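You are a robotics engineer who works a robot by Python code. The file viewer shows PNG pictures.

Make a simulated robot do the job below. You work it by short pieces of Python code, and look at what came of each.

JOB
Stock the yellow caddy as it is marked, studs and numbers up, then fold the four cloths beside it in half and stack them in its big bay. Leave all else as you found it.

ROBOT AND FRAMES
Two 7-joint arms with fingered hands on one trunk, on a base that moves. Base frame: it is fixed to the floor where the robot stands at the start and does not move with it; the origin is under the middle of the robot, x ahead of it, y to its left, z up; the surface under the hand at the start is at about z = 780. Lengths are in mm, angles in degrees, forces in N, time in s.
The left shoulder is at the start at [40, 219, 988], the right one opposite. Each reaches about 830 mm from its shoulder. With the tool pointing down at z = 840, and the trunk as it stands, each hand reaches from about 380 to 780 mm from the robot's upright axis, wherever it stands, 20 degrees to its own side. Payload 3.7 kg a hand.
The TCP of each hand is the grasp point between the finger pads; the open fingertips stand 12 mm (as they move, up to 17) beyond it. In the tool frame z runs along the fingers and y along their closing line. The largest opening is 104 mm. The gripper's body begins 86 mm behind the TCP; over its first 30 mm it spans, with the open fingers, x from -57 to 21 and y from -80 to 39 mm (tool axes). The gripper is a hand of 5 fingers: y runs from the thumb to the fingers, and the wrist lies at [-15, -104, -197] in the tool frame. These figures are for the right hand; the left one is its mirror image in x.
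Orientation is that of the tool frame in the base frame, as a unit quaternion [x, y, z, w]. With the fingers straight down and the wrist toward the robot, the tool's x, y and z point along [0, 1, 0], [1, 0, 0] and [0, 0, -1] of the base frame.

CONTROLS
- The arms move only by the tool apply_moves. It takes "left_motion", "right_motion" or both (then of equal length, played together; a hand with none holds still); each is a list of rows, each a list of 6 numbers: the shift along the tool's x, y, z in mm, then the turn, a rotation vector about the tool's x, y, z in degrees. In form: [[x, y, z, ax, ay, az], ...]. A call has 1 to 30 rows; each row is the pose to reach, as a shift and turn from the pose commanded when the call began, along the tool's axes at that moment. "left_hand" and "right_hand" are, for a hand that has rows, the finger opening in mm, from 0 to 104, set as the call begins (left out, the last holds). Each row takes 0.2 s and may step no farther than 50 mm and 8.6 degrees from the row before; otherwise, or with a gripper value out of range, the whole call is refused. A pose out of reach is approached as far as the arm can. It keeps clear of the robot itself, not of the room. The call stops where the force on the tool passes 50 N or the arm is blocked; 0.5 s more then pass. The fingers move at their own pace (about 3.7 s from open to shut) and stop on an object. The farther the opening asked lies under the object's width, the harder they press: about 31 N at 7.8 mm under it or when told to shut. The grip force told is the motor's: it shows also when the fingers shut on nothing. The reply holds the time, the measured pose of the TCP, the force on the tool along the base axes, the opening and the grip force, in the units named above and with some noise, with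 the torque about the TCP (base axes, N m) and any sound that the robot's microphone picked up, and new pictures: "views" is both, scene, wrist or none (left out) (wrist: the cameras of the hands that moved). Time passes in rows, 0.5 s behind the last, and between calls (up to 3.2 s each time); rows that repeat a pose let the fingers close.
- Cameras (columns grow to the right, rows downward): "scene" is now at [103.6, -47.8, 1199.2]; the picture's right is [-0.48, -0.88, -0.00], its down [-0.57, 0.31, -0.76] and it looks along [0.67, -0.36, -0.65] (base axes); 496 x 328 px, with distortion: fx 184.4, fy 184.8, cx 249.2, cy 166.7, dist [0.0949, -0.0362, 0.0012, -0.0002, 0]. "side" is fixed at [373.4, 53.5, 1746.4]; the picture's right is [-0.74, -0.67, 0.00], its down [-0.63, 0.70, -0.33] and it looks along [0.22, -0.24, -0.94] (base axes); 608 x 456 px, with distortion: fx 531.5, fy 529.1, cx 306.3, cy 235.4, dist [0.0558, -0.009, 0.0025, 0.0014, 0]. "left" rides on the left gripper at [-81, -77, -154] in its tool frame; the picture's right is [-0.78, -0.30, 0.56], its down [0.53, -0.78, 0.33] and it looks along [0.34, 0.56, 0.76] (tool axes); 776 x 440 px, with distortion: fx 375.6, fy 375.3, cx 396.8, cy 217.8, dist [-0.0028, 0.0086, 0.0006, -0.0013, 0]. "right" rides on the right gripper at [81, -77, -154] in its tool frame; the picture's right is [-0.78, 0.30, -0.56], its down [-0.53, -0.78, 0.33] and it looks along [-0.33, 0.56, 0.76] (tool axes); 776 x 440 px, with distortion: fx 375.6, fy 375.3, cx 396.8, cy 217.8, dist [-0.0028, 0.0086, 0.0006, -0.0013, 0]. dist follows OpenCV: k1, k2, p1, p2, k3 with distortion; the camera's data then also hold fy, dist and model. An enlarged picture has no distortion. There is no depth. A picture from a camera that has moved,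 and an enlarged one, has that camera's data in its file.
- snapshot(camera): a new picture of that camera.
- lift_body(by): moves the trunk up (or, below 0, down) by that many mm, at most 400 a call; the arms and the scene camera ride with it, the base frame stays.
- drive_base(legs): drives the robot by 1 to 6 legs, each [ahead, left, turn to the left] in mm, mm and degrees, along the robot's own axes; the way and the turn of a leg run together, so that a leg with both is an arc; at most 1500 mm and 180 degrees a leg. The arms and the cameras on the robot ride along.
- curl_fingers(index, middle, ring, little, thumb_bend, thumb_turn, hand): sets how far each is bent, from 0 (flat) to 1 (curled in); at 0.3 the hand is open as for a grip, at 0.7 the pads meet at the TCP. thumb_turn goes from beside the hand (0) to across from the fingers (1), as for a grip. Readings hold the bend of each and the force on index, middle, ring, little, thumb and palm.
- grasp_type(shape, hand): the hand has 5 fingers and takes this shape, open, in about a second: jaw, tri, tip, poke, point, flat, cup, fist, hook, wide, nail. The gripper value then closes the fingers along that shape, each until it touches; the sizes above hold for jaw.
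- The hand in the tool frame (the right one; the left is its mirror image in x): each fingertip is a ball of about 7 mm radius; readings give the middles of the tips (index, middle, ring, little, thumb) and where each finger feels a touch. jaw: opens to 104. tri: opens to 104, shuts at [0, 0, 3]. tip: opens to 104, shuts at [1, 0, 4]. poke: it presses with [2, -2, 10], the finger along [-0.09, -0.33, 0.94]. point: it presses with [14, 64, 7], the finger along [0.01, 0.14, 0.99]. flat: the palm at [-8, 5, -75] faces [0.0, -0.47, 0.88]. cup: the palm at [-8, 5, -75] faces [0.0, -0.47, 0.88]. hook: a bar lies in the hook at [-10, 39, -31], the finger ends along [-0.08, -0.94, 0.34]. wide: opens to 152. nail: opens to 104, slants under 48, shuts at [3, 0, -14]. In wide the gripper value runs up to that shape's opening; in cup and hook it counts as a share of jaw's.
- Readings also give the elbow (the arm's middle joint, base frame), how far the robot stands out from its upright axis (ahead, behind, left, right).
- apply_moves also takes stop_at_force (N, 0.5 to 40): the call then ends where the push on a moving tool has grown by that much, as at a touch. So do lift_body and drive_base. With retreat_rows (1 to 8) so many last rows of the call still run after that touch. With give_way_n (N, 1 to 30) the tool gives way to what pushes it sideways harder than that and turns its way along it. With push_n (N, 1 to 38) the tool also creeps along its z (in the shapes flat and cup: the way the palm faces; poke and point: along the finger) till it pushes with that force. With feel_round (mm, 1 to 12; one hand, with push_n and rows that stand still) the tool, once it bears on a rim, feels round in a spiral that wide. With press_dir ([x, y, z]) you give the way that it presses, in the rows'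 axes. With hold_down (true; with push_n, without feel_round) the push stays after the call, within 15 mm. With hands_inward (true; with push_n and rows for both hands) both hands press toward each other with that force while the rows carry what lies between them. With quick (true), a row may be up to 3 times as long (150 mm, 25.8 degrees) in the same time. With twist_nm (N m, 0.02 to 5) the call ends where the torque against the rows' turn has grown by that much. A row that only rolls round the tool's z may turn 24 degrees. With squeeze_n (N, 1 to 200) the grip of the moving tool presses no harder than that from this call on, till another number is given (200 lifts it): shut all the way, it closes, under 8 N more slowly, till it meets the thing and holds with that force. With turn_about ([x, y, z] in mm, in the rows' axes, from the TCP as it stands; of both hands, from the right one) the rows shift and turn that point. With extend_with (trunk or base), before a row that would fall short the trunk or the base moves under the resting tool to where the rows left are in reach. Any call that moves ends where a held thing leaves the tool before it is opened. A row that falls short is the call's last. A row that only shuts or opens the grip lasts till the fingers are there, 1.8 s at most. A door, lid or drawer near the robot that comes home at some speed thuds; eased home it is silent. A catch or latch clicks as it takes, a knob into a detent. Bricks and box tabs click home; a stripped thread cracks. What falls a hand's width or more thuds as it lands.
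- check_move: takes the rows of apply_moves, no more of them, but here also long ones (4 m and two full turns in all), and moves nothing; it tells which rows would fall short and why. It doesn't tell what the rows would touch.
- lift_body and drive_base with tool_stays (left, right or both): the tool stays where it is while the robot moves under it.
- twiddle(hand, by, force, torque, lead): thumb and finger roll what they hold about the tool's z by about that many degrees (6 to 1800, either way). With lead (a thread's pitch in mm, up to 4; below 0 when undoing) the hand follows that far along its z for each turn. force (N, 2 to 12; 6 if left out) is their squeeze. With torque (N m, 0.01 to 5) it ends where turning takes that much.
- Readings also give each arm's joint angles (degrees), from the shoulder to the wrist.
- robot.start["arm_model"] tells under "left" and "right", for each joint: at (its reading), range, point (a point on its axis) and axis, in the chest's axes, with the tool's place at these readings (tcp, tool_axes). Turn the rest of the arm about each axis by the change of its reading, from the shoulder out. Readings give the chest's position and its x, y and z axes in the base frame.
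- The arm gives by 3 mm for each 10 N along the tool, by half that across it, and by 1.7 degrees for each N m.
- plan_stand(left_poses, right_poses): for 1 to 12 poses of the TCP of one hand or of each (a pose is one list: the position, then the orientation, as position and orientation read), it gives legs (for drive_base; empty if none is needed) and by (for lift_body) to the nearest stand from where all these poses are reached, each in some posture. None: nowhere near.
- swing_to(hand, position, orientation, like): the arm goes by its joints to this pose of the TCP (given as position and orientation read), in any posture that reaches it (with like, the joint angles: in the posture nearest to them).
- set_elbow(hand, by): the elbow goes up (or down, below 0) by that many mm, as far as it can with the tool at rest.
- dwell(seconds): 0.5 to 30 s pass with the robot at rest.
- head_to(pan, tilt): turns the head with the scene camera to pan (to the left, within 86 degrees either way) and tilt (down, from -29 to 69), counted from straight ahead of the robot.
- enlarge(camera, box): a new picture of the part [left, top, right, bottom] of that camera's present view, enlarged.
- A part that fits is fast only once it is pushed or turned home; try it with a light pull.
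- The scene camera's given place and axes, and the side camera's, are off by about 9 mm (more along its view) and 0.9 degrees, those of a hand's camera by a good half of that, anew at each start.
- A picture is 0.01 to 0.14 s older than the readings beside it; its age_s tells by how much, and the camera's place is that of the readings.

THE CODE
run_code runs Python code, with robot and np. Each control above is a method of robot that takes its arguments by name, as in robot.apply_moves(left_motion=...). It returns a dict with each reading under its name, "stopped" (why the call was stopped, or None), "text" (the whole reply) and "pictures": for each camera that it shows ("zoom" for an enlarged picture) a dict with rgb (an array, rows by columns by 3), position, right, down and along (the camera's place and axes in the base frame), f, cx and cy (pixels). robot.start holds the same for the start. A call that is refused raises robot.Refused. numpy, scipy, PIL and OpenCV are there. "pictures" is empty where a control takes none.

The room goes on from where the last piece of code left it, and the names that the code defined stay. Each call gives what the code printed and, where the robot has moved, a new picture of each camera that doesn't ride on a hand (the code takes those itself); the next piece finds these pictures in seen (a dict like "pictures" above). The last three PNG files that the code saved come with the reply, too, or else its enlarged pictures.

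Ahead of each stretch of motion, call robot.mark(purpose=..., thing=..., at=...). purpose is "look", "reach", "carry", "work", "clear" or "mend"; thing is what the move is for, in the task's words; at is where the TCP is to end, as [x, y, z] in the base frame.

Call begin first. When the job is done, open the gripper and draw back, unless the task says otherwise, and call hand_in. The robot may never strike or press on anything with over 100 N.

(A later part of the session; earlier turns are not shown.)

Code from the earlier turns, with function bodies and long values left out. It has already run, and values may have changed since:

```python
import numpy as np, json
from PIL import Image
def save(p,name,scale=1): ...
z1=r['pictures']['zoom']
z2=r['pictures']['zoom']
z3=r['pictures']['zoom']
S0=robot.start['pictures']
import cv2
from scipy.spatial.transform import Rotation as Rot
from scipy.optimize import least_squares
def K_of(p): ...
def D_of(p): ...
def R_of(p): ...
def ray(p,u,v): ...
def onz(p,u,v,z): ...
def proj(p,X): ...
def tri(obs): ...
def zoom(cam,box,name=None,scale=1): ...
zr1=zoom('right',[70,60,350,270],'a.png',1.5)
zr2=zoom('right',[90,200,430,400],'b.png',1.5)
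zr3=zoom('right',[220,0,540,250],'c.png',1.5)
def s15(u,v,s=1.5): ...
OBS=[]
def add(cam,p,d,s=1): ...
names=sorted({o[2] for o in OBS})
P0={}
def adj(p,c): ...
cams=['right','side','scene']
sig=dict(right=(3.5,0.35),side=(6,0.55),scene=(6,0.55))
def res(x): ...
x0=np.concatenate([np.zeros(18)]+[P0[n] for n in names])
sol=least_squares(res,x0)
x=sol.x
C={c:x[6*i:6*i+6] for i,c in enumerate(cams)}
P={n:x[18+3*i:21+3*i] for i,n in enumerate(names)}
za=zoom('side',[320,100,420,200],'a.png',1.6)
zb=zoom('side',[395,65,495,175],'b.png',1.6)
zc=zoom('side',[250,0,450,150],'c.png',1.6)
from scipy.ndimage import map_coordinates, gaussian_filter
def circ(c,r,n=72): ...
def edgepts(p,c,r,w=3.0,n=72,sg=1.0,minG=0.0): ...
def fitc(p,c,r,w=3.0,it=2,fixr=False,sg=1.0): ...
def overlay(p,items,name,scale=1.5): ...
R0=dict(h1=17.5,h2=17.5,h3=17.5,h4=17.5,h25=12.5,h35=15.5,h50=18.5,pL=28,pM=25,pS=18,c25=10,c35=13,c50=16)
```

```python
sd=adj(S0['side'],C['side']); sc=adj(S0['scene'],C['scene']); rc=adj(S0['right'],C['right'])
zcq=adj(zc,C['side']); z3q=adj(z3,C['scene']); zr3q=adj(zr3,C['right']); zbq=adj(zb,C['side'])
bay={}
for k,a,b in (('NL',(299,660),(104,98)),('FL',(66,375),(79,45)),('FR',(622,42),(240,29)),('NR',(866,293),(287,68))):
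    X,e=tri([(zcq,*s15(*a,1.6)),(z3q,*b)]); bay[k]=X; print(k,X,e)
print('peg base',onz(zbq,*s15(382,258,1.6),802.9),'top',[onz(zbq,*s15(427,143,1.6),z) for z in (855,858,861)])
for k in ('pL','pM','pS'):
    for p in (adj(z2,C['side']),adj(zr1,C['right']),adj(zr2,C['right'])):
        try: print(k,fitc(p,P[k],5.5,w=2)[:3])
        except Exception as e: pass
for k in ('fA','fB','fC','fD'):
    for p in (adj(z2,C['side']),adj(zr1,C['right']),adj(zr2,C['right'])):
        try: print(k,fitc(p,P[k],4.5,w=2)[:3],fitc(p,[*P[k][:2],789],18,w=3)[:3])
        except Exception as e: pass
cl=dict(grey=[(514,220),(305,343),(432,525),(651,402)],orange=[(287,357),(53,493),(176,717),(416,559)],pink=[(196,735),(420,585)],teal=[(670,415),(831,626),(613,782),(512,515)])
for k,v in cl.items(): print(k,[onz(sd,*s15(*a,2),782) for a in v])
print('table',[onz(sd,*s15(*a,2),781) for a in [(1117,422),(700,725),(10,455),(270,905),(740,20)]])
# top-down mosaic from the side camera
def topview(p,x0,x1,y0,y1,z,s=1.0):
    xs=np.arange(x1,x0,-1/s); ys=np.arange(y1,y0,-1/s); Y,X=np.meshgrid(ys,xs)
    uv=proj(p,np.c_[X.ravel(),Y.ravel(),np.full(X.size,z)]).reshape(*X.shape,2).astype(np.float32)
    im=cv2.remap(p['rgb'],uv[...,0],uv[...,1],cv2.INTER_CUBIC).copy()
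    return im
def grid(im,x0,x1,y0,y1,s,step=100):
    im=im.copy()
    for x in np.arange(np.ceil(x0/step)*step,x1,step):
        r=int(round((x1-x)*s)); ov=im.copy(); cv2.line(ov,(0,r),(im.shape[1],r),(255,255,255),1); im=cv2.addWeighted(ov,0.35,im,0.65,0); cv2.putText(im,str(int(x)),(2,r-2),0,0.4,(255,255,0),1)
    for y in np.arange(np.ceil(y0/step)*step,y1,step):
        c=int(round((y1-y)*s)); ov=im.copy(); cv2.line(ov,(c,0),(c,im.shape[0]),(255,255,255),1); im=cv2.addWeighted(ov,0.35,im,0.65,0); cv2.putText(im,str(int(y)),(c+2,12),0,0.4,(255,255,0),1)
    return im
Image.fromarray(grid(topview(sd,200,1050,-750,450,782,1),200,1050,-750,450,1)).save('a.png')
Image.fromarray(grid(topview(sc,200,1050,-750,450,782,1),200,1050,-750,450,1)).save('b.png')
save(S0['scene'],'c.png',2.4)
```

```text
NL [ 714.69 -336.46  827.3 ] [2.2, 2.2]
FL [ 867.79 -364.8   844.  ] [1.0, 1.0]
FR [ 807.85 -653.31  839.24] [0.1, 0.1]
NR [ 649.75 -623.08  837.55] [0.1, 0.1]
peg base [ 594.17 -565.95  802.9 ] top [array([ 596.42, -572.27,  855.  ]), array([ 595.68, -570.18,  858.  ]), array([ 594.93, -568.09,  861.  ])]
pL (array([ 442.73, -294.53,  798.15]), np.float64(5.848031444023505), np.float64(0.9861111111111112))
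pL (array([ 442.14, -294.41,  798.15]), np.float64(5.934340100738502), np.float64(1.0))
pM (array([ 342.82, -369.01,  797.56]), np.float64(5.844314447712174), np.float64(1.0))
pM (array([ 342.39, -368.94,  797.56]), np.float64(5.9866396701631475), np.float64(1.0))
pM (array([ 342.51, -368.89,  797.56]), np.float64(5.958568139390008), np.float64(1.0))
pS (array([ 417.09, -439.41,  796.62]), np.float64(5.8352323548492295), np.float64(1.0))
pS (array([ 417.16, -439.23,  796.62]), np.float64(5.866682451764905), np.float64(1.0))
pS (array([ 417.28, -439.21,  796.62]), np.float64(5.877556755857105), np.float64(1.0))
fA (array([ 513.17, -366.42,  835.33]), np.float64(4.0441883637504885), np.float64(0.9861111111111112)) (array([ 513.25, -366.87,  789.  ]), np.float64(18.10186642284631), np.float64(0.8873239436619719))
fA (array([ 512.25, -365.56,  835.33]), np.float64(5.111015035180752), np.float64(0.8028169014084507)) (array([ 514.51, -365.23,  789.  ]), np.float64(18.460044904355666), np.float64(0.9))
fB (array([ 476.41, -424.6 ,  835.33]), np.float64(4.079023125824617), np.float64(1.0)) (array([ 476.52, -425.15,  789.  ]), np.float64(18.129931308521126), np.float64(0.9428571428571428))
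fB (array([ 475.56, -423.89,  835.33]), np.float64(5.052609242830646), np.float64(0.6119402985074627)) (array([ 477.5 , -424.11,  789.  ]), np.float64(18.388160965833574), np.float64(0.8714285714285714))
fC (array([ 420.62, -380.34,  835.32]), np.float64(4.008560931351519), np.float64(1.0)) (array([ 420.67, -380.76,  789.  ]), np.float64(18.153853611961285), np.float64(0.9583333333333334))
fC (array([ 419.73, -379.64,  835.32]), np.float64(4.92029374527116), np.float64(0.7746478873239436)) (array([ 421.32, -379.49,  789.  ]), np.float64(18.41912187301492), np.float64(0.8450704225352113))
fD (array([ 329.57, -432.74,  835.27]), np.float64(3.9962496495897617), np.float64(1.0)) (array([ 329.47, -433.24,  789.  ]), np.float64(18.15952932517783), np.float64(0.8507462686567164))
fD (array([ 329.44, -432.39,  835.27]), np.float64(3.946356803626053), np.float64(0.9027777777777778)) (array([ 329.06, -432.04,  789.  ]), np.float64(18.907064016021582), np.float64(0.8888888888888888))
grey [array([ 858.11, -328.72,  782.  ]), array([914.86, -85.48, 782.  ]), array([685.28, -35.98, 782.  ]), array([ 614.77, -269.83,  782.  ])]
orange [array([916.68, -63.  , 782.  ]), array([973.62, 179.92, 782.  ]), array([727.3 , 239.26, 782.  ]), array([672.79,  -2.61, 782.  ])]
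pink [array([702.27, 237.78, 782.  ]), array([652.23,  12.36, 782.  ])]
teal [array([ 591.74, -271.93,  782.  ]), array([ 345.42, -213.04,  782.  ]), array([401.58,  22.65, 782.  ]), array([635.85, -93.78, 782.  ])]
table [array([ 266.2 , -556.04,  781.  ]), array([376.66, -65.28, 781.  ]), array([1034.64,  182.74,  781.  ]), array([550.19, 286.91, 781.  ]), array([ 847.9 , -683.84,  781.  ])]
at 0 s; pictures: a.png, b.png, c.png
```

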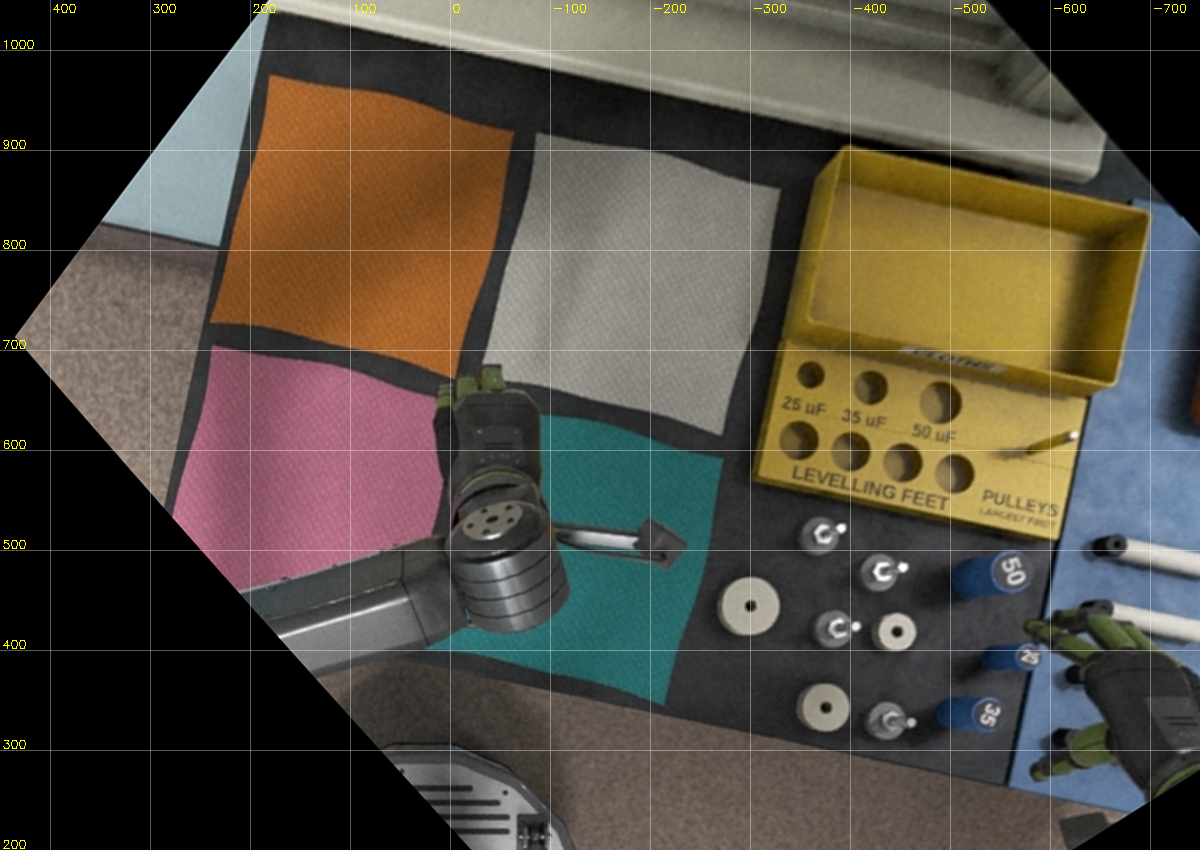

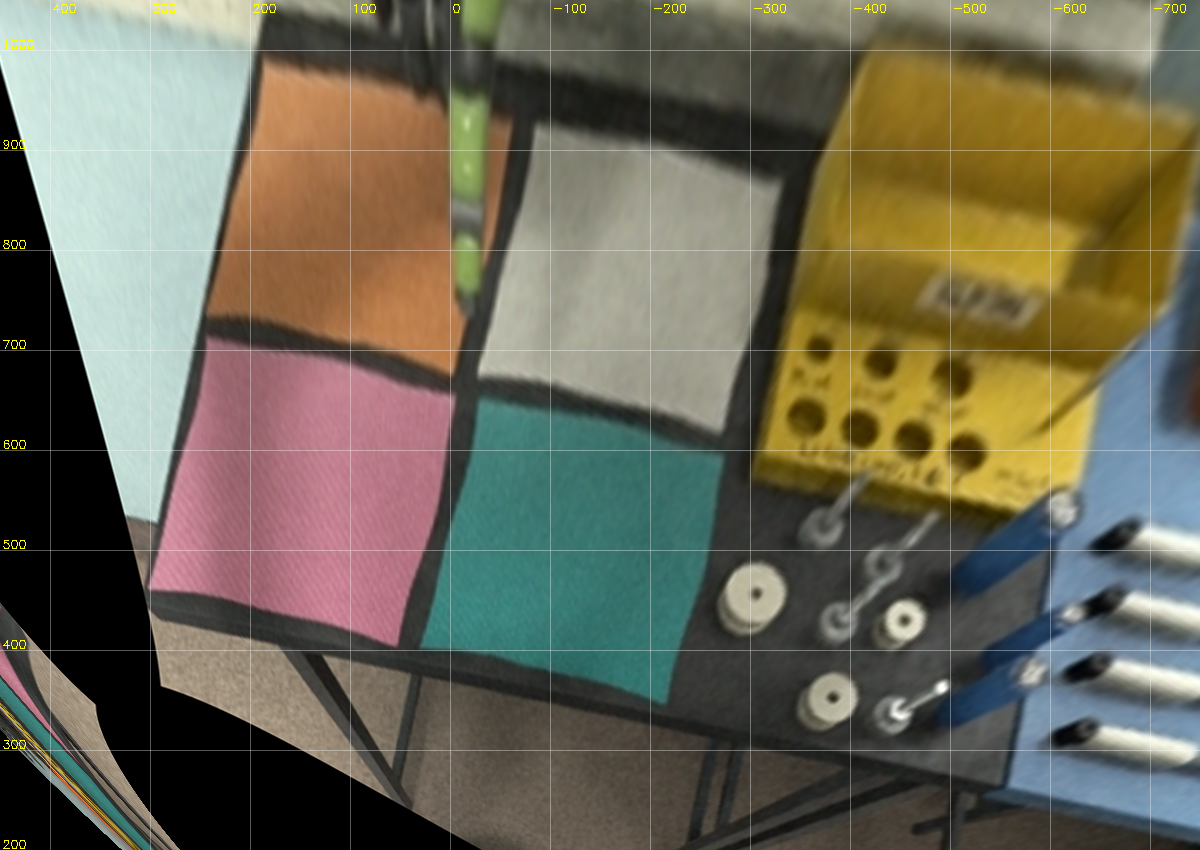

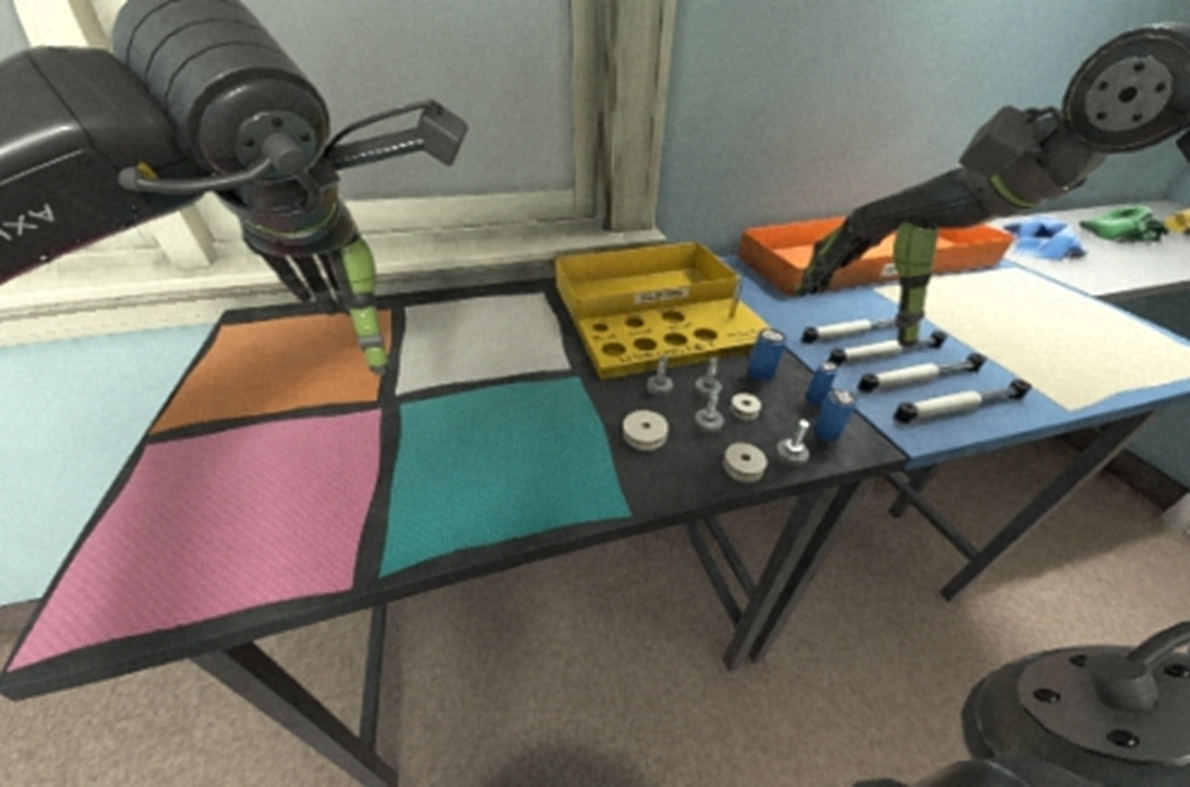

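```python
st=robot.start
def pose(r,h): return np.array(r[h+'_position'],float),Rot.from_quat(r[h+'_orientation'])
def sph(p,c,r,n=40):
    d=np.array(c)-p['position']; d/=np.linalg.norm(d); a=np.cross(d,[0.3,0.2,1]); a/=np.linalg.norm(a); b=np.cross(d,a)
    t=np.linspace(0,2*np.pi,n,endpoint=False); return np.array(c)+r*(np.outer(np.cos(t),a)+np.outer(np.sin(t),b))
p0,R0_=pose(st,'right'); tips=p0+R0_.apply(st['right_fingertips'])
zt=zoom('right',[380,150,500,240]); zt2=zoom('right',[310,350,430,440])
overlay(zt,[sph(zt,t,7) for t in tips],'a.png',1.2); overlay(zt2,[sph(zt2,t,7) for t in tips],'b.png',1.2)
print(R0_.inv().apply(S0['right']['position']-p0), R0_.inv().apply(R_of(S0['right'])))
def Rdown(yaw,tilt=0,roll=0):
    # yaw: heading of tool y; tilt>0 leans the fingers forward (toward tool y); roll about heading
    B=Rot.from_matrix(np.array([[0,1,0],[1,0,0],[0,0,-1.]]).T)
    return Rot.from_euler('z',yaw,degrees=True)*Rot.from_euler('x',roll,degrees=True)*Rot.from_euler('y',-tilt,degrees=True)*B
def rel(p0,R0,p,R): return list(R0.inv().apply(np.array(p)-p0))+list((R0.inv()*R).as_rotvec(degrees=True))
for yaw in (-12,):
    rows=[rel(p0,R0_,[*P[k][:2],z],Rdown(yaw)) for k,z in (('c50',835),('h50',840),('c25',825),('h25',830),('c35',830),('fD',825),('pM',793),('peg',880),('peg',815))]
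    print(robot.check_move(right_motion=rows)['text'])
```

```text
[  81.78  -75.76 -154.38] [[-0.78  0.29 -0.56]
 [-0.53 -0.78  0.33]
 [-0.33  0.55  0.76]]
every row is in reach
right fingertips at the last pose, as now bent (base frame): [[652.0, -575.0, 814.0], [650.0, -592.0, 813.0], [646.0, -608.0, 817.0], [641.0, -623.0, 836.0], [537.0, -556.0, 815.0]]
at 0 s; pictures: scene, side, a.png, b.png
```

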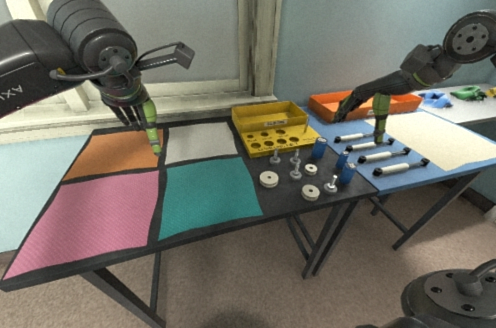

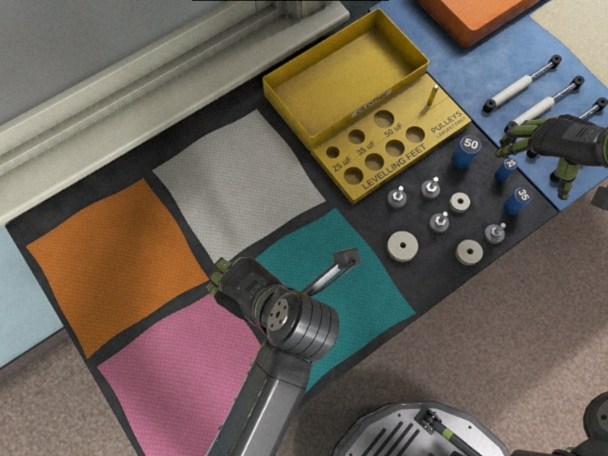

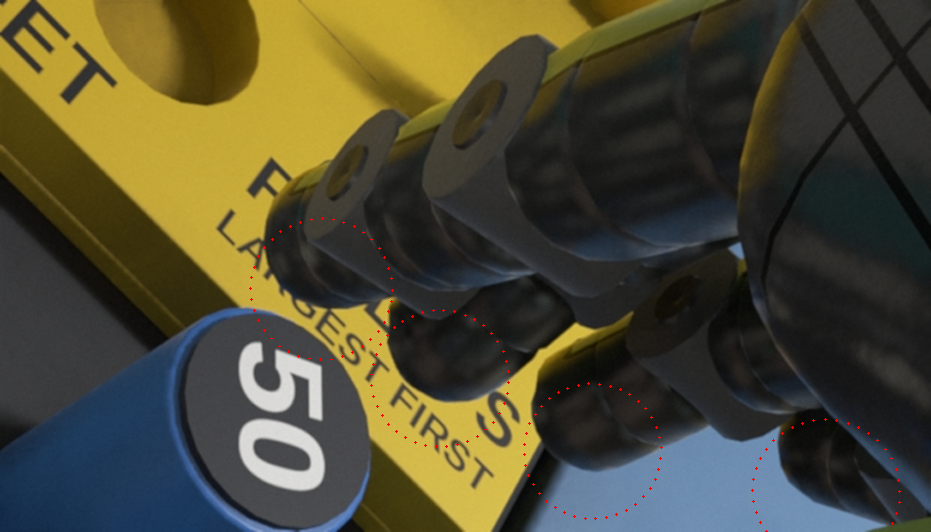

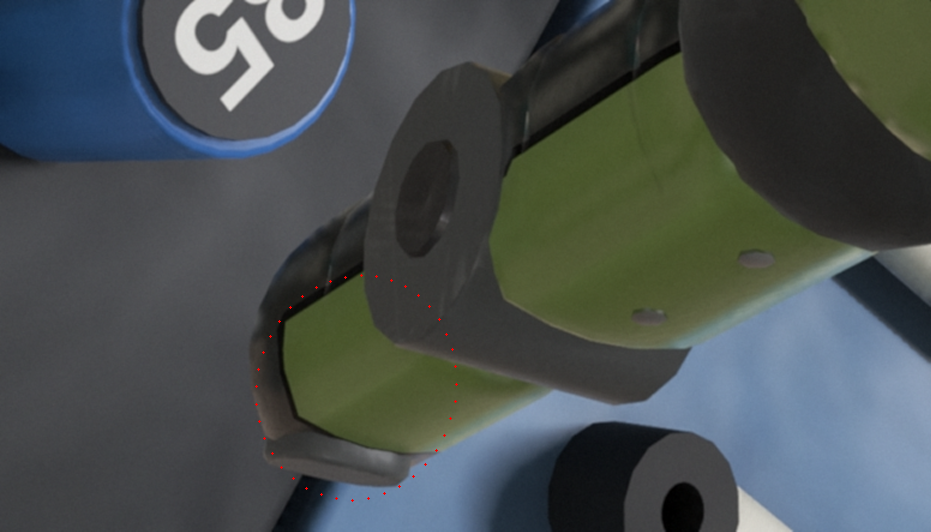

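```python
from scipy.spatial.transform import Slerp
CMD={h:pose(st,h) for h in('left','right')}
CMD['right']=(CMD['right'][0],CMD['right'][1]); LAST=dict(st)
def brief(r,hands=('right',)):
    s='t=%.1f stop=%s'%(r['time'],r['stopped'])
    for h in hands:
        s+='\n %s p=%s F=%s M=%s w=%s gf=%s ff=%s'%(h,r[h+'_position'],r[h+'_ft_force'],r[h+'_moment'],r[h+'_grip_width'],r[h+'_grip_force'],r[h+'_finger forces'])
    ex=[l for l in r['text'].split('\n') if not any(l.startswith(k) for k in('left_','right_','time','trunk','robot x','stands','chest','head pan'))]
    if ex: s+='\n '+' | '.join(ex)
    print(s)
def dense(p0,R0,wps,blend=25):
    Ps=[np.array(p0,float)]+[np.array(w[0],float) for w in wps]; Rs=[R0]+[w[1] for w in wps]
    n=len(Ps)-1; sl=Slerp(np.arange(n+1),Rot.concatenate(Rs))
    L=[max(np.linalg.norm(Ps[i+1]-Ps[i]),1e-6) for i in range(n)]
    b=[0]+[min(wps[i-1][2] if len(wps[i-1])>2 else blend,L[i-1]*0.5,L[i]*0.5) for i in range(1,n)]+[0]
    pts=[];us=[]
    for i in range(n):
        a0=b[i]/L[i]; a1=1-b[i+1]/L[i]
        for t in np.linspace(a0,a1,30): pts.append(Ps[i]+(Ps[i+1]-Ps[i])*t); us.append(i+t)
        if i<n-1 and b[i+1]>0:
            A=Ps[i]+(Ps[i+1]-Ps[i])*a1; c=b[i+1]/L[i+1]; B=Ps[i+1]+(Ps[i+2]-Ps[i+1])*c
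            for t in np.linspace(0,1,16)[1:-1]:
                pts.append((1-t)**2*A+2*t*(1-t)*Ps[i+1]+t*t*B); us.append((1-t)**2*(i+a1)+2*t*(1-t)*(i+1)+t*t*(i+1+c))
    return np.array(pts),np.clip(np.array(us),0,n),sl
def plen(pts,us,sl,v,w):
    Rr=sl(us); dp=np.linalg.norm(np.diff(pts,axis=0),axis=1); da=np.degrees((Rr[:-1].inv()*Rr[1:]).magnitude())
    return np.r_[0,np.cumsum(np.maximum(np.maximum(dp/v,da/w),1e-9))]
def prof(n,ease=True):
    k=np.arange(1,n+1); vv=np.minimum(1,np.minimum(k/2.5,(n+1-k)/3.0)) if ease else np.ones(n)
    return np.cumsum(vv)
def plan(h,wps,v=40,w=7,n=None,ease=True,blend=25):
    p0,R0=CMD[h]; pts,us,sl=dense(p0,R0,wps,blend); s=plen(pts,us,sl,v,w)
    if n is None:
        n=1
        while prof(n,ease)[-1]<s[-1]: n+=1
    q=prof(n,ease); q=q/q[-1]*s[-1]
    return [(np.array([np.interp(a,s,pts[:,j]) for j in range(3)]),sl(float(np.interp(a,s,us)))) for a in q]
def run(paths,sync=None,quiet=False,**kw):
    global LAST
    args={h+'_motion':[[float(x) for x in rel(*CMD[h],p,R)] for p,R in pa] for h,pa in paths.items()}
    r=robot.apply_moves(**args,**kw); LAST=r
    for h,pa in paths.items():
        pm,Rm=pose(r,h)
        if sync or (sync is None and (r['stopped'] or 'push_n' in kw or 'give_way_n' in kw or np.linalg.norm(pm-pa[-1][0])>6)): CMD[h]=(pm,Rm)
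        else: CMD[h]=(np.array(pa[-1][0]),pa[-1][1])
    if not quiet: brief(r,tuple(paths))
    return r
def go(h,wps,v=40,w=7,n=None,hold=0,hand=None,ease=True,blend=25,**kw):
    pa=plan(h,wps,v,w,n,ease,blend); pa+=[pa[-1]]*hold
    if hand is not None: kw[h+'_hand']=hand
    return run({h:pa},**kw)
def mark(purpose,thing,at): robot.mark(purpose=purpose,thing=thing,at=[float(round(a,1)) for a in at])
YAW=-12; RD=Rdown(YAW)
tgt=np.array([*P['c25'][:2],875.])-RD.apply([-2.5,0,0])
mark('reach','25 uF capacitor',[*tgt[:2],828])
r=robot.grasp_type(shape='tri',hand='right'); print(r['right_fingertips'],r['right_bend'])
r=go('right',[(tgt,RD)],hand=48,hold=2,views='wrist'); print(r['right_fingertips'],r['right_bend'],r['right_joint angles'])
V=[r]; save(r['pictures']['right'],'a.png',1.5)
zoom('side',[430,90,590,210],'b.png',1.6);
```

```text
[[8.7, 58.7, 2.4], [-8.6, 58.7, 4.2], [-25.1, -8.1, -49.9], [-36.6, -10.0, -56.3], [0.4, -58.5, 2.3]] [0.31, 0.3, 0.92, 0.92, 0.3, 0.97]
t=3.4 stop=None
 right p=[391.6, -540.5, 877.2] F=[0.2, 0.4, 0.2] M=[-0.06, 0.04, -0.03] w=47.5 gf=0.0 ff=[0.0, 0.0, 0.1, 0.1, 0.0, 0.0]
 right joints allow a turn about the tool's z of: [190.0, -90.0]
[[9.5, 30.8, 3.3], [-9.0, 30.7, 3.9], [-25.9, -7.2, -54.8], [-36.0, -8.8, -61.6], [-0.2, -32.4, 2.6]] [0.51, 0.52, 0.95, 0.96, 0.52, 1.0] [35.5, 111.5, -35.6, 104.2, 97.2, -51.5, 16.7]
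at 3 s; pictures: scene, side, a.png, b.png
```

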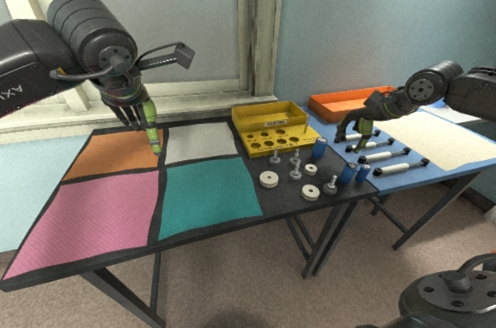

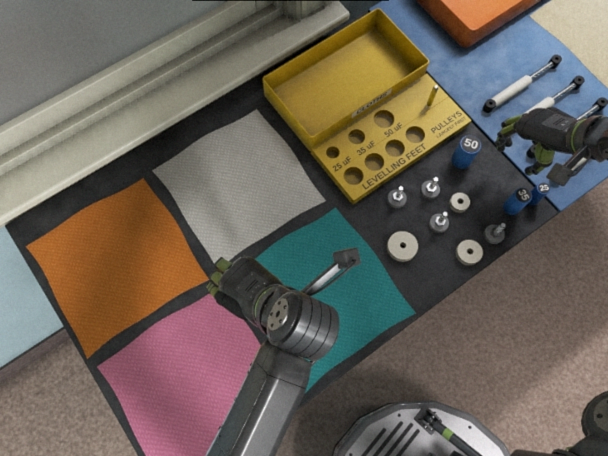

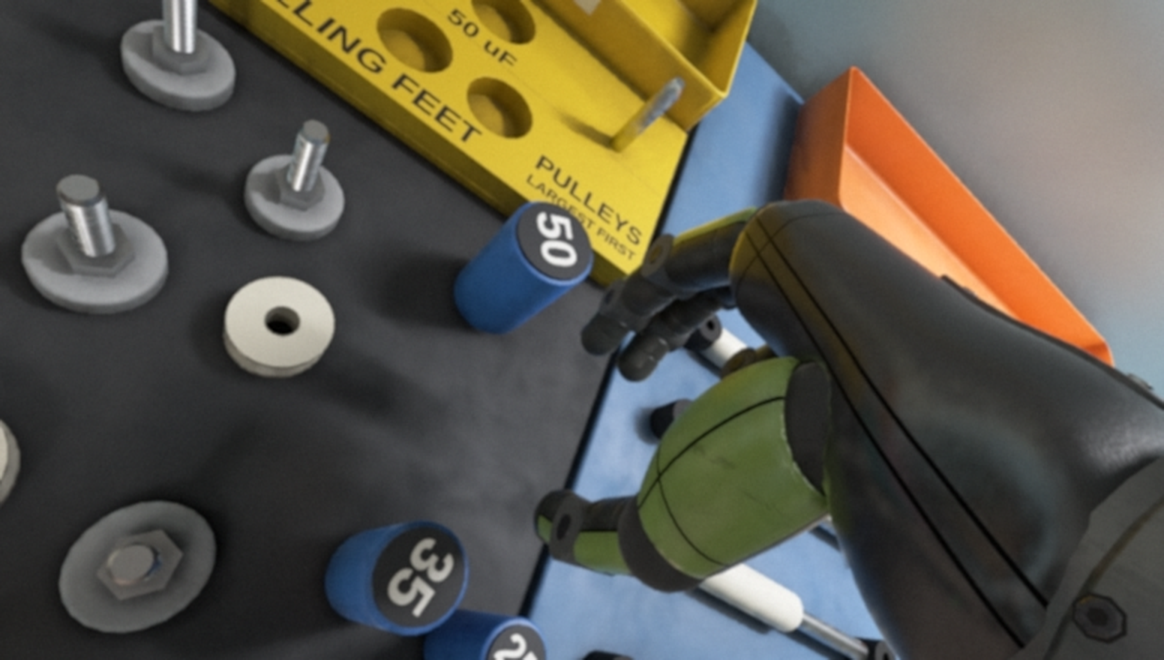

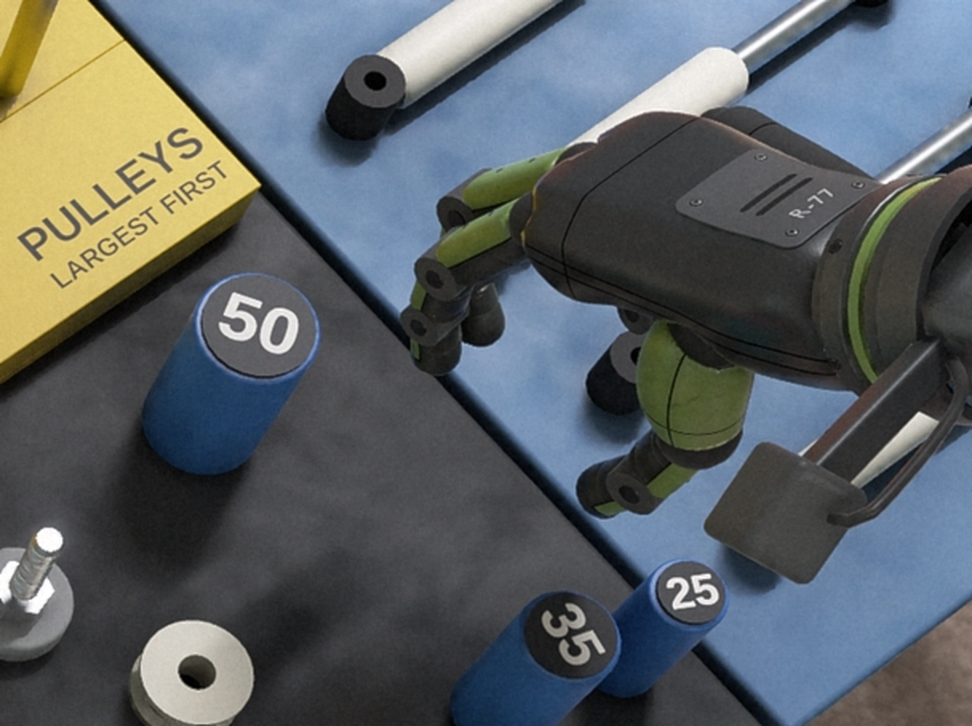

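```python
print(r['text'])
z4=zoom('side',[470,150,580,250],'a.png',1.6)
z5=zoom('right',[190,310,400,440],'b.png',1.4)
z6=zoom('scene',[290,125,385,200],'c.png',2)
```

```text
time: 3.4
left_position: [545.2, -27.4, 955.2]
left_orientation: [0.704, 0.71, 0.0, 0.001]
left_ft_force: [0.0, 0.0, 0.0]
left_mean force: [0.04, 0.0, 0.02]
left_moment: [0.01, 0.01, 0.0]
left_grip_width: 103.6
left_grip_force: 0.0
left_shape: jaw
left_bend: [0.3, 0.3, 0.3, 0.3, 0.3, 0.97]
left_finger forces: [0.1, 0.0, 0.0, 0.1, 0.0, 0.0]
left_fingertips: [[-6.2, 58.3, 2.8], [11.4, 58.4, 4.4], [27.9, 59.8, 0.0], [43.3, 57.1, -18.9], [0.4, -58.7, 2.7]]
left_joint angles: [106.7, 10.3, -81.8, 81.2, -110.5, 91.2, -110.2]
left_elbow: [341.0, 256.9, 1081.1]
right_position: [391.6, -540.5, 877.2]
right_orientation: [0.776, 0.631, 0.001, 0.0]
right_ft_force: [0.2, 0.4, 0.2]
right_mean force: [0.1, 0.22, 0.11]
right_moment: [-0.06, 0.04, -0.03]
right_grip_width: 47.5
right_grip_force: 0.0
right_shape: tri
right_bend: [0.51, 0.52, 0.95, 0.96, 0.52, 1.0]
right_finger forces: [0.0, 0.0, 0.1, 0.1, 0.0, 0.0]
right_fingertips: [[9.5, 30.8, 3.3], [-9.0, 30.7, 3.9], [-25.9, -7.2, -54.8], [-36.0, -8.8, -61.6], [-0.2, -32.4, 2.6]]
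right_joint angles: [35.5, 111.5, -35.6, 104.2, 97.2, -51.5, 16.7]
right_elbow: [-8.1, -519.0, 1083.0]
right joints allow a turn about the tool's z of: [190.0, -90.0]
trunk travel left (down, up): [-224.0, 247.0]
robot x, y, heading: [-1.7, -3.3, 0.2]
stands out: [620.0, 430.0, 320.0, 610.0]
chest position: [0.6, -2.2, 986.9]
chest axes: [[1.0, 0.0, -0.0007], [0.0, 1.0, 0.0023], [0.0007, -0.0023, 1.0]]
head pan, tilt: [-28.6, 40.5]
at 3 s; pictures: a.png, b.png, c.png
```

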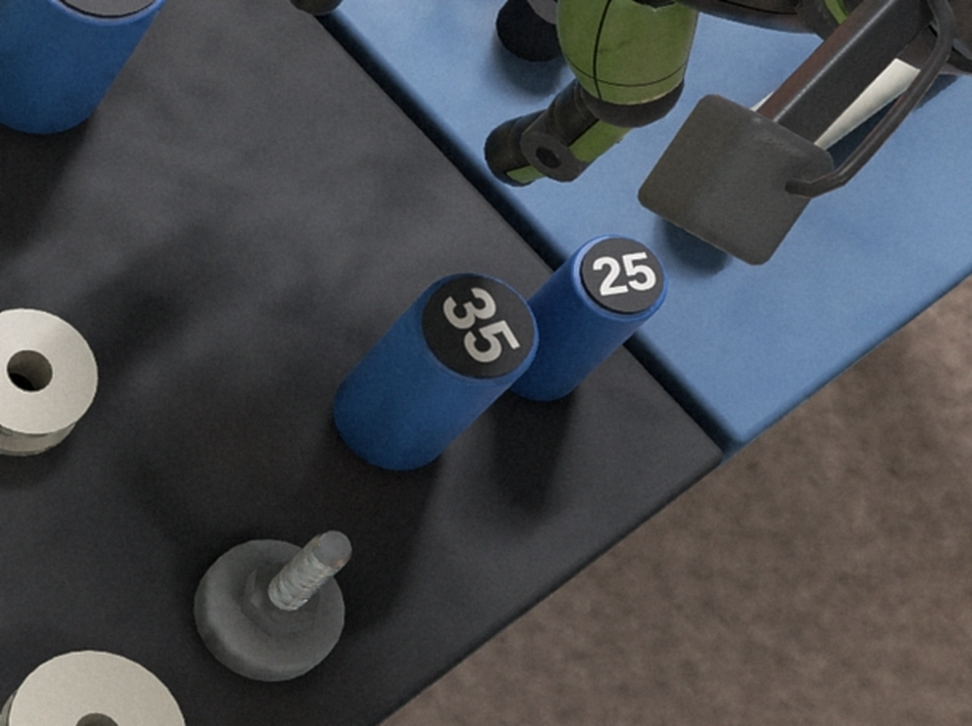

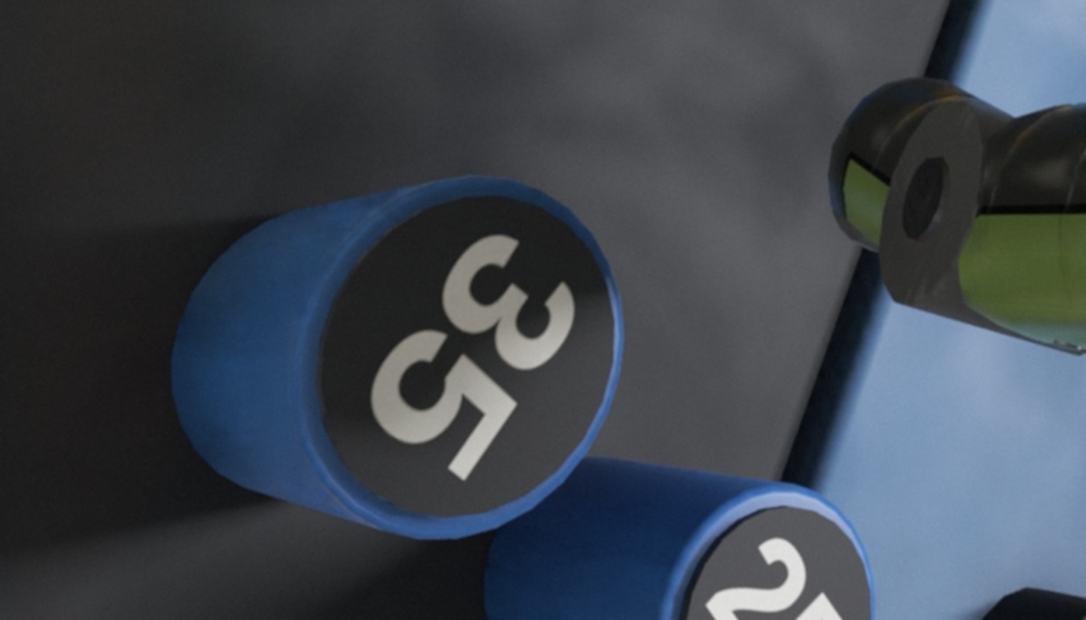

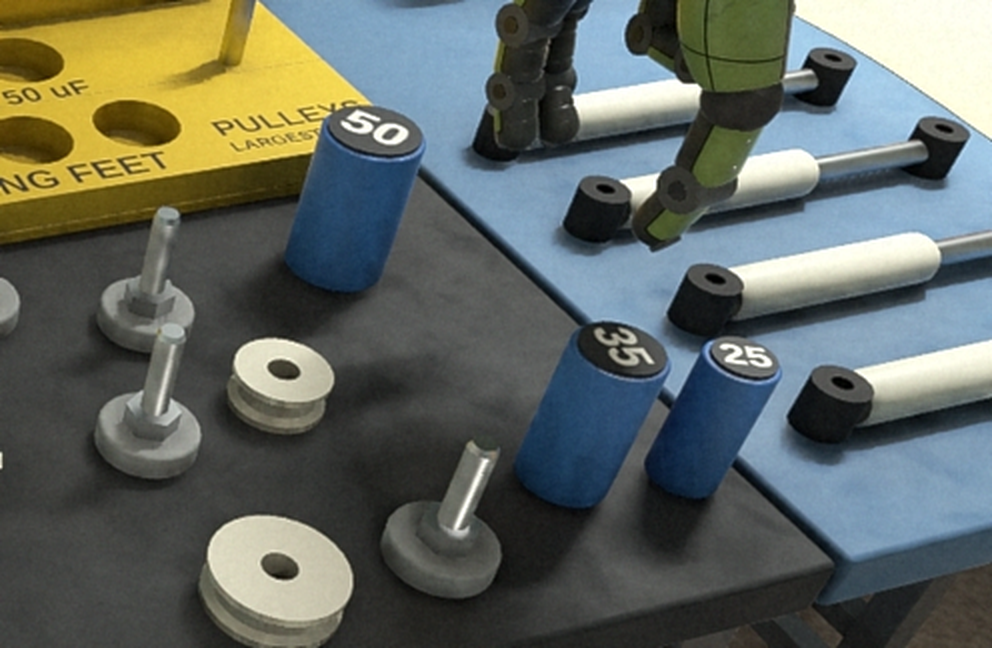

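```python
def adjh(p,m,e=None):
    # m: mount error in the camera's own axes; e: error of this view in base axes
    Rc=R_of(p); q=dict(p); Rn=(Rc.T@Rot.from_rotvec(np.radians(m[3:])).as_matrix()).T
    q['position']=np.array(p['position'])+Rc.T@m[:3]; q['right'],q['down'],q['along']=Rn
    return adj(q,e) if e is not None else q
def onz_many(p,uv,z):
    n=cv2.undistortPoints(np.array(uv,float).reshape(-1,1,2),K_of(p),D_of(p))[:,0]
    d=np.c_[n,np.ones(len(n))]@R_of(p); o=np.array(p['position']); t=(z-o[2])/d[:,2]
    return o+d*t[:,None],t
Rc0=R_of(S0['right']); M0=np.r_[Rc0@C['right'][:3],Rc0@C['right'][3:]]
LM={k:np.r_[P[k],r_] for k,r_ in dict(h1=19.5,h2=19.5,h3=19.5,h4=19.5,h25=13.5,h35=17,h50=21,pL=28,pM=23,pS=18,c35=13.2,c50=16.8,c25=10.3,fA=4,fB=4,fC=4,fD=4).items()}
for k in('pL','pM','pS'): LM[k+'b']=np.r_[P[k],5.9]
z4q=adj(z4,C['side']); z6q=adj(z6,C['scene'])
print(tri([(z4q,*s15(621,274,1.6)),(z6q,*s15(745,355,2))]), tri([(z4q,*s15(478,325,1.6)),(z6q,*s15(623,348,2)),(adjh(z5,M0),*s15(467,355,1.4))]))
LM['c25n']=np.r_[onz(z4q,*s15(621,274,1.6),836.5),10.3]
print(LM['c25n'],onz(z4q,*s15(478,325,1.6),839.7))
v1=[zoom('right',b) for b in ([0,0,260,260],[130,0,400,160],[280,100,420,230],[0,300,200,440])]+[z5]
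sv=[za,z2,zb,z4]
overlay(adjh(V[0]['pictures']['right'],M0),[circ(v[:3],v[3]) for v in LM.values()],'a.png')
overlay(z4q,[circ(v[:3],v[3]) for v in LM.values()],'b.png',1.6)
```

```text
(array([ 317.75, -542.08,  837.78]), [0.4, 0.4]) (array([ 337.3 , -502.84,  842.01]), [0.2, 0.7, 0.6])
[ 317.95 -542.57  836.5    10.3 ] [ 337.29 -504.09  839.7 ]
at 3 s; pictures: a.png, b.png
```

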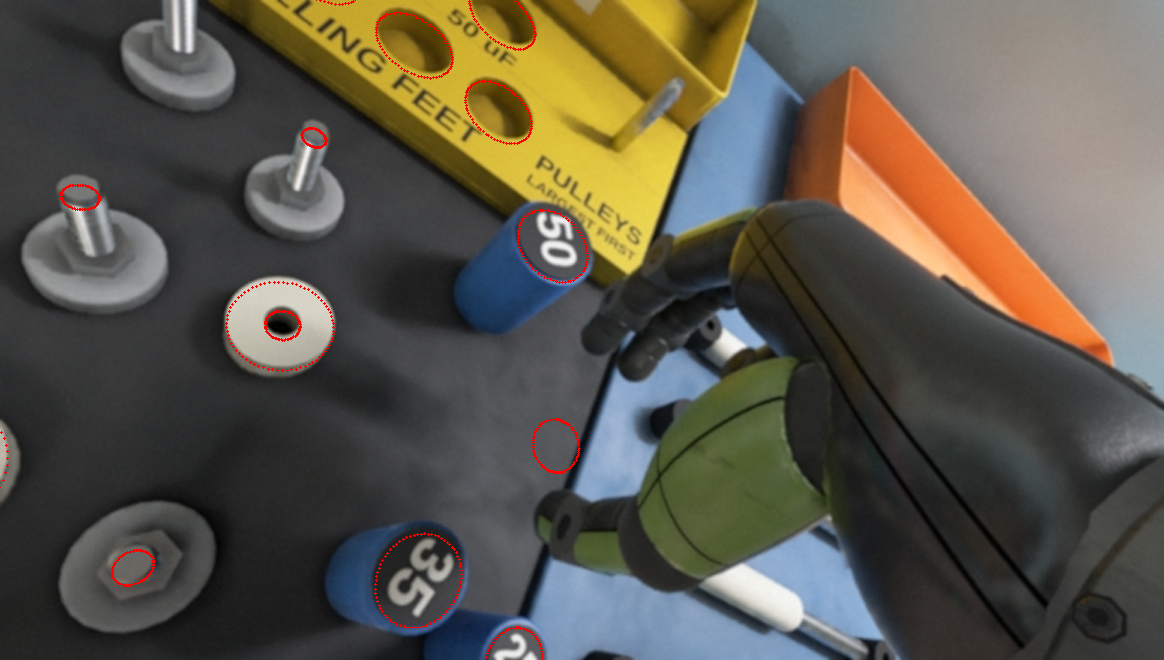

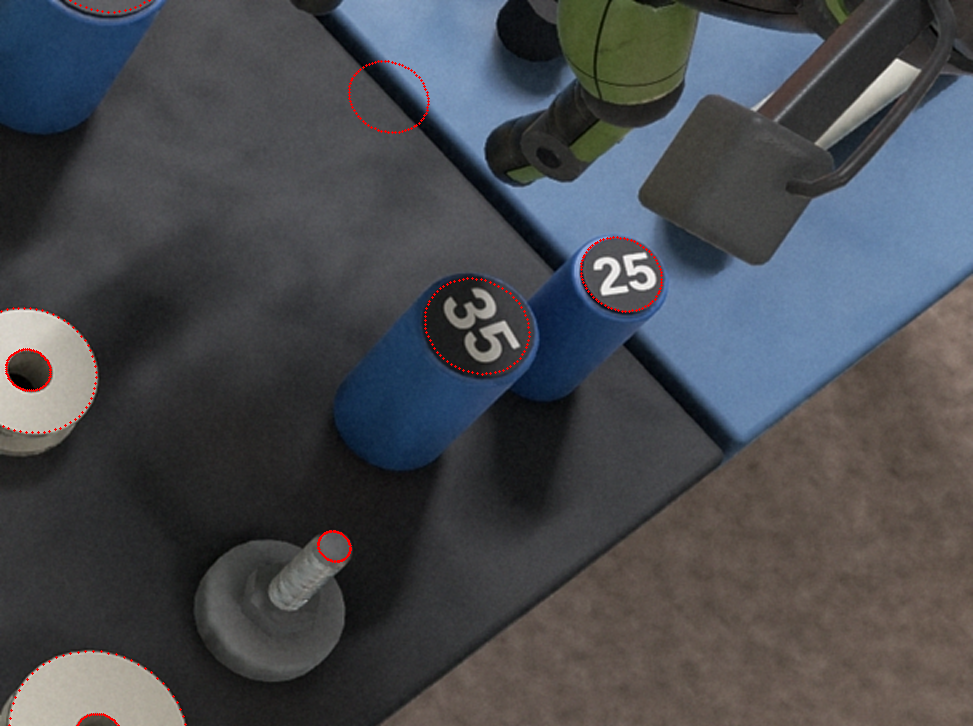

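```python
VIEWS=[]  # dict(cam, pics, obs=[(pic,name,uv)], e)
CAL=dict(side=C['side'].copy(),right=M0.copy(),scene=C['scene'].copy(),left=np.zeros(6))
def cam_of(vw,p,cal=None,e=None):
    cal=CAL if cal is None else cal
    if vw['cam'] in('right','left'): return adjh(p,cal[vw['cam']],vw['e'] if e is None else e)
    return adj(p,cal[vw['cam']])
def extract(vw,keys,w=2.5,minfrac=0.6,verbose=True):
    vw['obs']=[]
    for p in vw['pics']:
        q=cam_of(vw,p); H,W=p['rgb'].shape[:2]
        for k in keys:
            v=LM[k]; uv=proj(q,circ(v[:3],v[3]))
            if ((v[:3]-q['position'])@q['along'])<20: continue
            ins=((uv>2)&(uv<[W-3,H-3])).all(1).mean()
            if ins<0.95: continue
            ww=w if v[3]>7 else min(w,2.0)
            try: c,rr,fr,pts=fitc(q,v[:3],v[3],w=ww)
            except Exception: continue
            ok=fr>minfrac and abs(rr-v[3])<0.9
            if verbose: print(vw['cam'],k,c[:2]-v[:2],round(rr,2),round(fr,2),'' if ok else 'x')
            if ok: vw['obs'].append((p,k,pts[::2]))
def bundle(fixed=()):
    keys=sorted({o[1] for vw in VIEWS for o in vw['obs']}); hv=[vw for vw in VIEWS if vw['cam'] in('right','left')]
    cs=['side','right','scene','left']
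    x0=np.concatenate([CAL[c] for c in cs]+[vw['e'] for vw in hv]+[LM[k] for k in keys]); o1=24; o2=24+6*len(hv)
    for vw in VIEWS:
        vw['n']=[cv2.undistortPoints(np.array(uv,float).reshape(-1,1,2),K_of(p),D_of(p))[:,0] for p,k,uv in vw['obs']]
    def f(x):
        cal={c:x[6*i:6*i+6] for i,c in enumerate(cs)}; L={k:x[o2+4*i:o2+4*i+4] for i,k in enumerate(keys)}; r=[]
        for vw in VIEWS:
            e=None
            if vw['cam'] in('right','left'):
                i=[id(a) for a in hv].index(id(vw)); e=x[o1+6*i:o1+6*i+6]; r.append(e/np.array([1,1,1,.12,.12,.12]))
            if not vw['obs']: continue
            q=cam_of(vw,vw['obs'][0][0],cal,e); Rq=R_of(q); o=q['position']
            for (p,k,uv),n in zip(vw['obs'],vw['n']):
                d=np.c_[n,np.ones(len(n))]@Rq; v=L[k]; X=o+d*((v[2]-o[2])/d[:,2])[:,None]
                r.append((np.hypot(X[:,0]-v[0],X[:,1]-v[1])-v[3])/(0.6 if vw['cam']!='scene' else 2))
        for c in cs:
            s=(3.5,.35) if c in('right','left') else (6,.55); r+= [cal[c][:3]/s[0],cal[c][3:]/s[1]]
        for grp in (('h1','h2','h3','h4','h25','h35','h50'),('fA','fB','fC','fD'),('pL','pLb'),('pM','pMb'),('pS','pSb')):
            hs=np.array([L[k][2] for k in grp if k in L])
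            if len(hs)>1: r.append((hs-hs.mean())/0.1)
        for k in keys: r.append((L[k]-LM[k])/20)
        return np.concatenate(r)
    s=least_squares(f,x0,loss='soft_l1',f_scale=3); x=s.x
    for i,c in enumerate(cs): CAL[c]=x[6*i:6*i+6]
    for i,vw in enumerate(hv): vw['e']=x[o1+6*i:o1+6*i+6]
    for i,k in enumerate(keys): LM[k]=x[o2+4*i:o2+4*i+4]
    print('cost',s.cost,len(s.fun)); print({c:CAL[c] for c in('side','right')}); print([vw['e'] for vw in hv])
LM['c35'][3]=13.8; LM['c50'][3]=17.3; LM['c25n'][3]=10.6
allk=[k for k in LM if k!='c25']
VIEWS=[dict(cam='side',pics=sv),dict(cam='right',pics=[zr1,zr2,zr3],e=np.zeros(6)),dict(cam='right',pics=v1,e=np.array([0,0,-1.8,0,0,0]))]
for vw in VIEWS: extract(vw,[k for k in allk if not (k=='c25n' and vw is VIEWS[1])],verbose=vw is VIEWS[2])
VIEWS[0]['obs']=[o for o in VIEWS[0]['obs'] if not(o[1]=='c25n' and o[0] is not z4)]
bundle()
for k in allk: print(k,LM[k],[vw['cam'][0] for vw in VIEWS for o in vw['obs'] if o[1]==k])
overlay(cam_of(VIEWS[2],V[0]['pictures']['right']),[circ(v[:3],v[3]) for v in LM.values()],'a.png')
```

```text
right h3 [1.28 0.55] 19.38 1.0 
right h4 [1.33 0.46] 19.38 0.99 
right pS [0.87 0.54] 18.17 0.94 
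right c50 [0.97 0.59] 18.62 0.77 x
right fB [0.8  0.05] 5.2 0.8 x
right fC [0.85 0.12] 5.02 0.77 x
right pSb [0.85 0.5 ] 5.96 1.0 
right h3 [1.24 0.43] 19.47 1.0 
right h4 [1.33 0.34] 19.45 1.0 
right fB [0.75 0.11] 5.18 0.73 x
right c50 [0.73 0.6 ] 19.05 0.72 x
right fD [0.4  1.09] 4.74 0.63 
right c35 [-0.07  0.45] 14.88 0.71 x
cost 86.47321186481692 2016
{'side': array([-1.34, -3.96, -1.2 ,  0.11,  0.06,  0.07]), 'right': array([-1.77,  1.33,  1.34, -0.25, -0.19, -0.13])}
[array([ 0.67, -0.12,  0.06, -0.01,  0.03, -0.02]), array([-0.7 ,  0.29, -0.26,  0.01,  0.01,  0.02])]
h1 [ 603.52 -341.59  808.06   19.14] ['s', 'r']
h2 [ 592.87 -391.85  808.06   19.18] ['s', 's', 'r', 'r']
h3 [ 582.21 -442.12  808.05   19.2 ] ['s', 's', 's', 'r', 'r', 'r', 'r']
h4 [ 571.54 -492.35  808.01   19.22] ['s', 's', 's', 'r', 'r', 'r']
h25 [ 666.94 -352.89  808.11   13.26] ['s', 'r']
h35 [ 654.58 -410.95  808.09   16.7 ] ['s', 'r']
h50 [ 640.18 -478.62  808.05   20.72] ['s', 's', 'r']
pL [ 444.18 -297.06  802.25   27.76] ['s', 'r']
pM [ 345.61 -370.47  802.33   22.8 ] ['s', 'r']
pS [ 419.01 -439.72  802.2    17.9 ] ['s', 'r', 'r', 'r']
c35 [ 339.91 -504.84  841.44   13.98] ['s']
c50 [ 470.92 -521.13  847.4    17.3 ] []
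fA [ 513.46 -367.22  840.96    3.99] ['s', 's']
fB [ 477.26 -424.72  840.96    3.99] ['s', 'r', 'r']
fC [ 422.26 -381.01  840.96    3.94] ['s']
fD [ 332.4  -432.64  840.97    4.06] ['s', 'r', 'r']
pLb [ 444.15 -297.09  802.26    5.8 ] ['s', 'r']
pMb [ 345.61 -370.51  802.35    5.82] ['s', 'r']
pSb [ 418.97 -439.77  802.19    5.79] ['s', 's', 'r', 'r', 'r', 'r']
c25n [ 320.56 -543.21  838.57   10.73] ['s']
at 3 s; pictures: a.png
```

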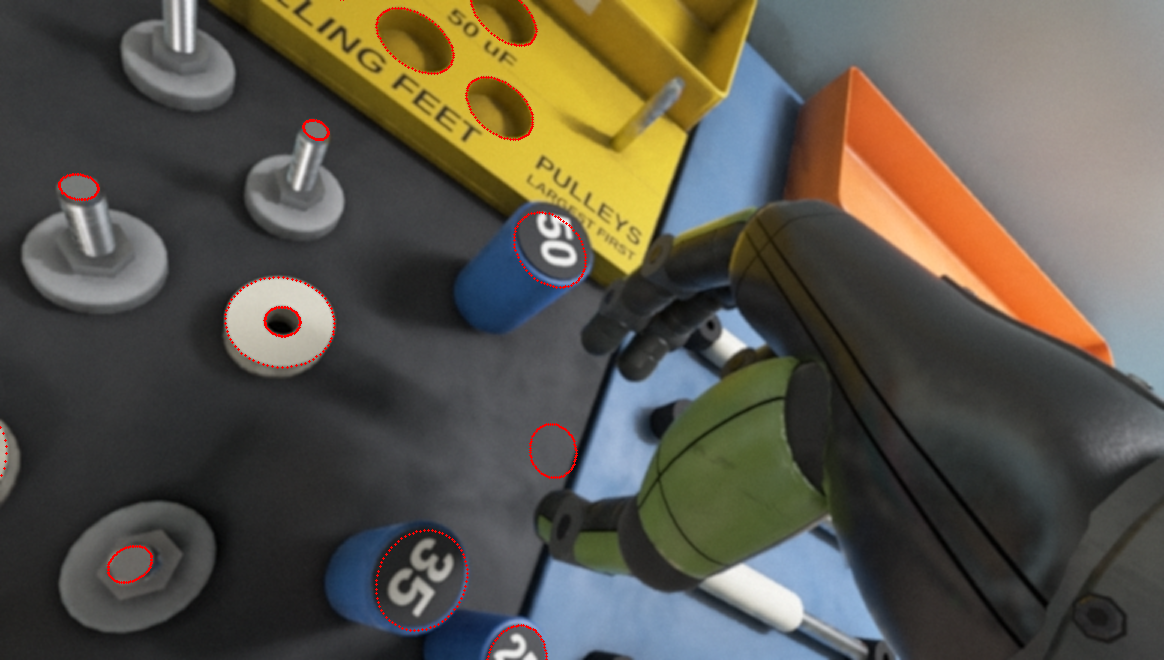

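```python
r=V[0]; p1,R1=pose(r,'right'); tips=p1+R1.apply(r['right_fingertips'])
zs=zoom('side',[485,125,565,185]); zh=zoom('right',[330,180,470,390])
qs=adj(zs,CAL['side']); qh=cam_of(VIEWS[2],zh)
overlay(qs,[sph(qs,tips[i],7) for i in (0,1,4)],'a.png',1.6); overlay(qh,[sph(qh,tips[i],7) for i in (0,1,4)],'b.png',1.6)
print(tips, zs['rgb'].shape, zh['rgb'].shape)
```

```text
[[ 423.7  -537.48  873.95]
 [ 419.83 -555.57  873.32]
 [ 379.18 -564.46  931.95]
 [ 375.55 -574.03  938.73]
 [ 359.84 -534.08  874.56]] (454, 608, 3) (443, 776, 3)
at 3 s; pictures: a.png, b.png
```

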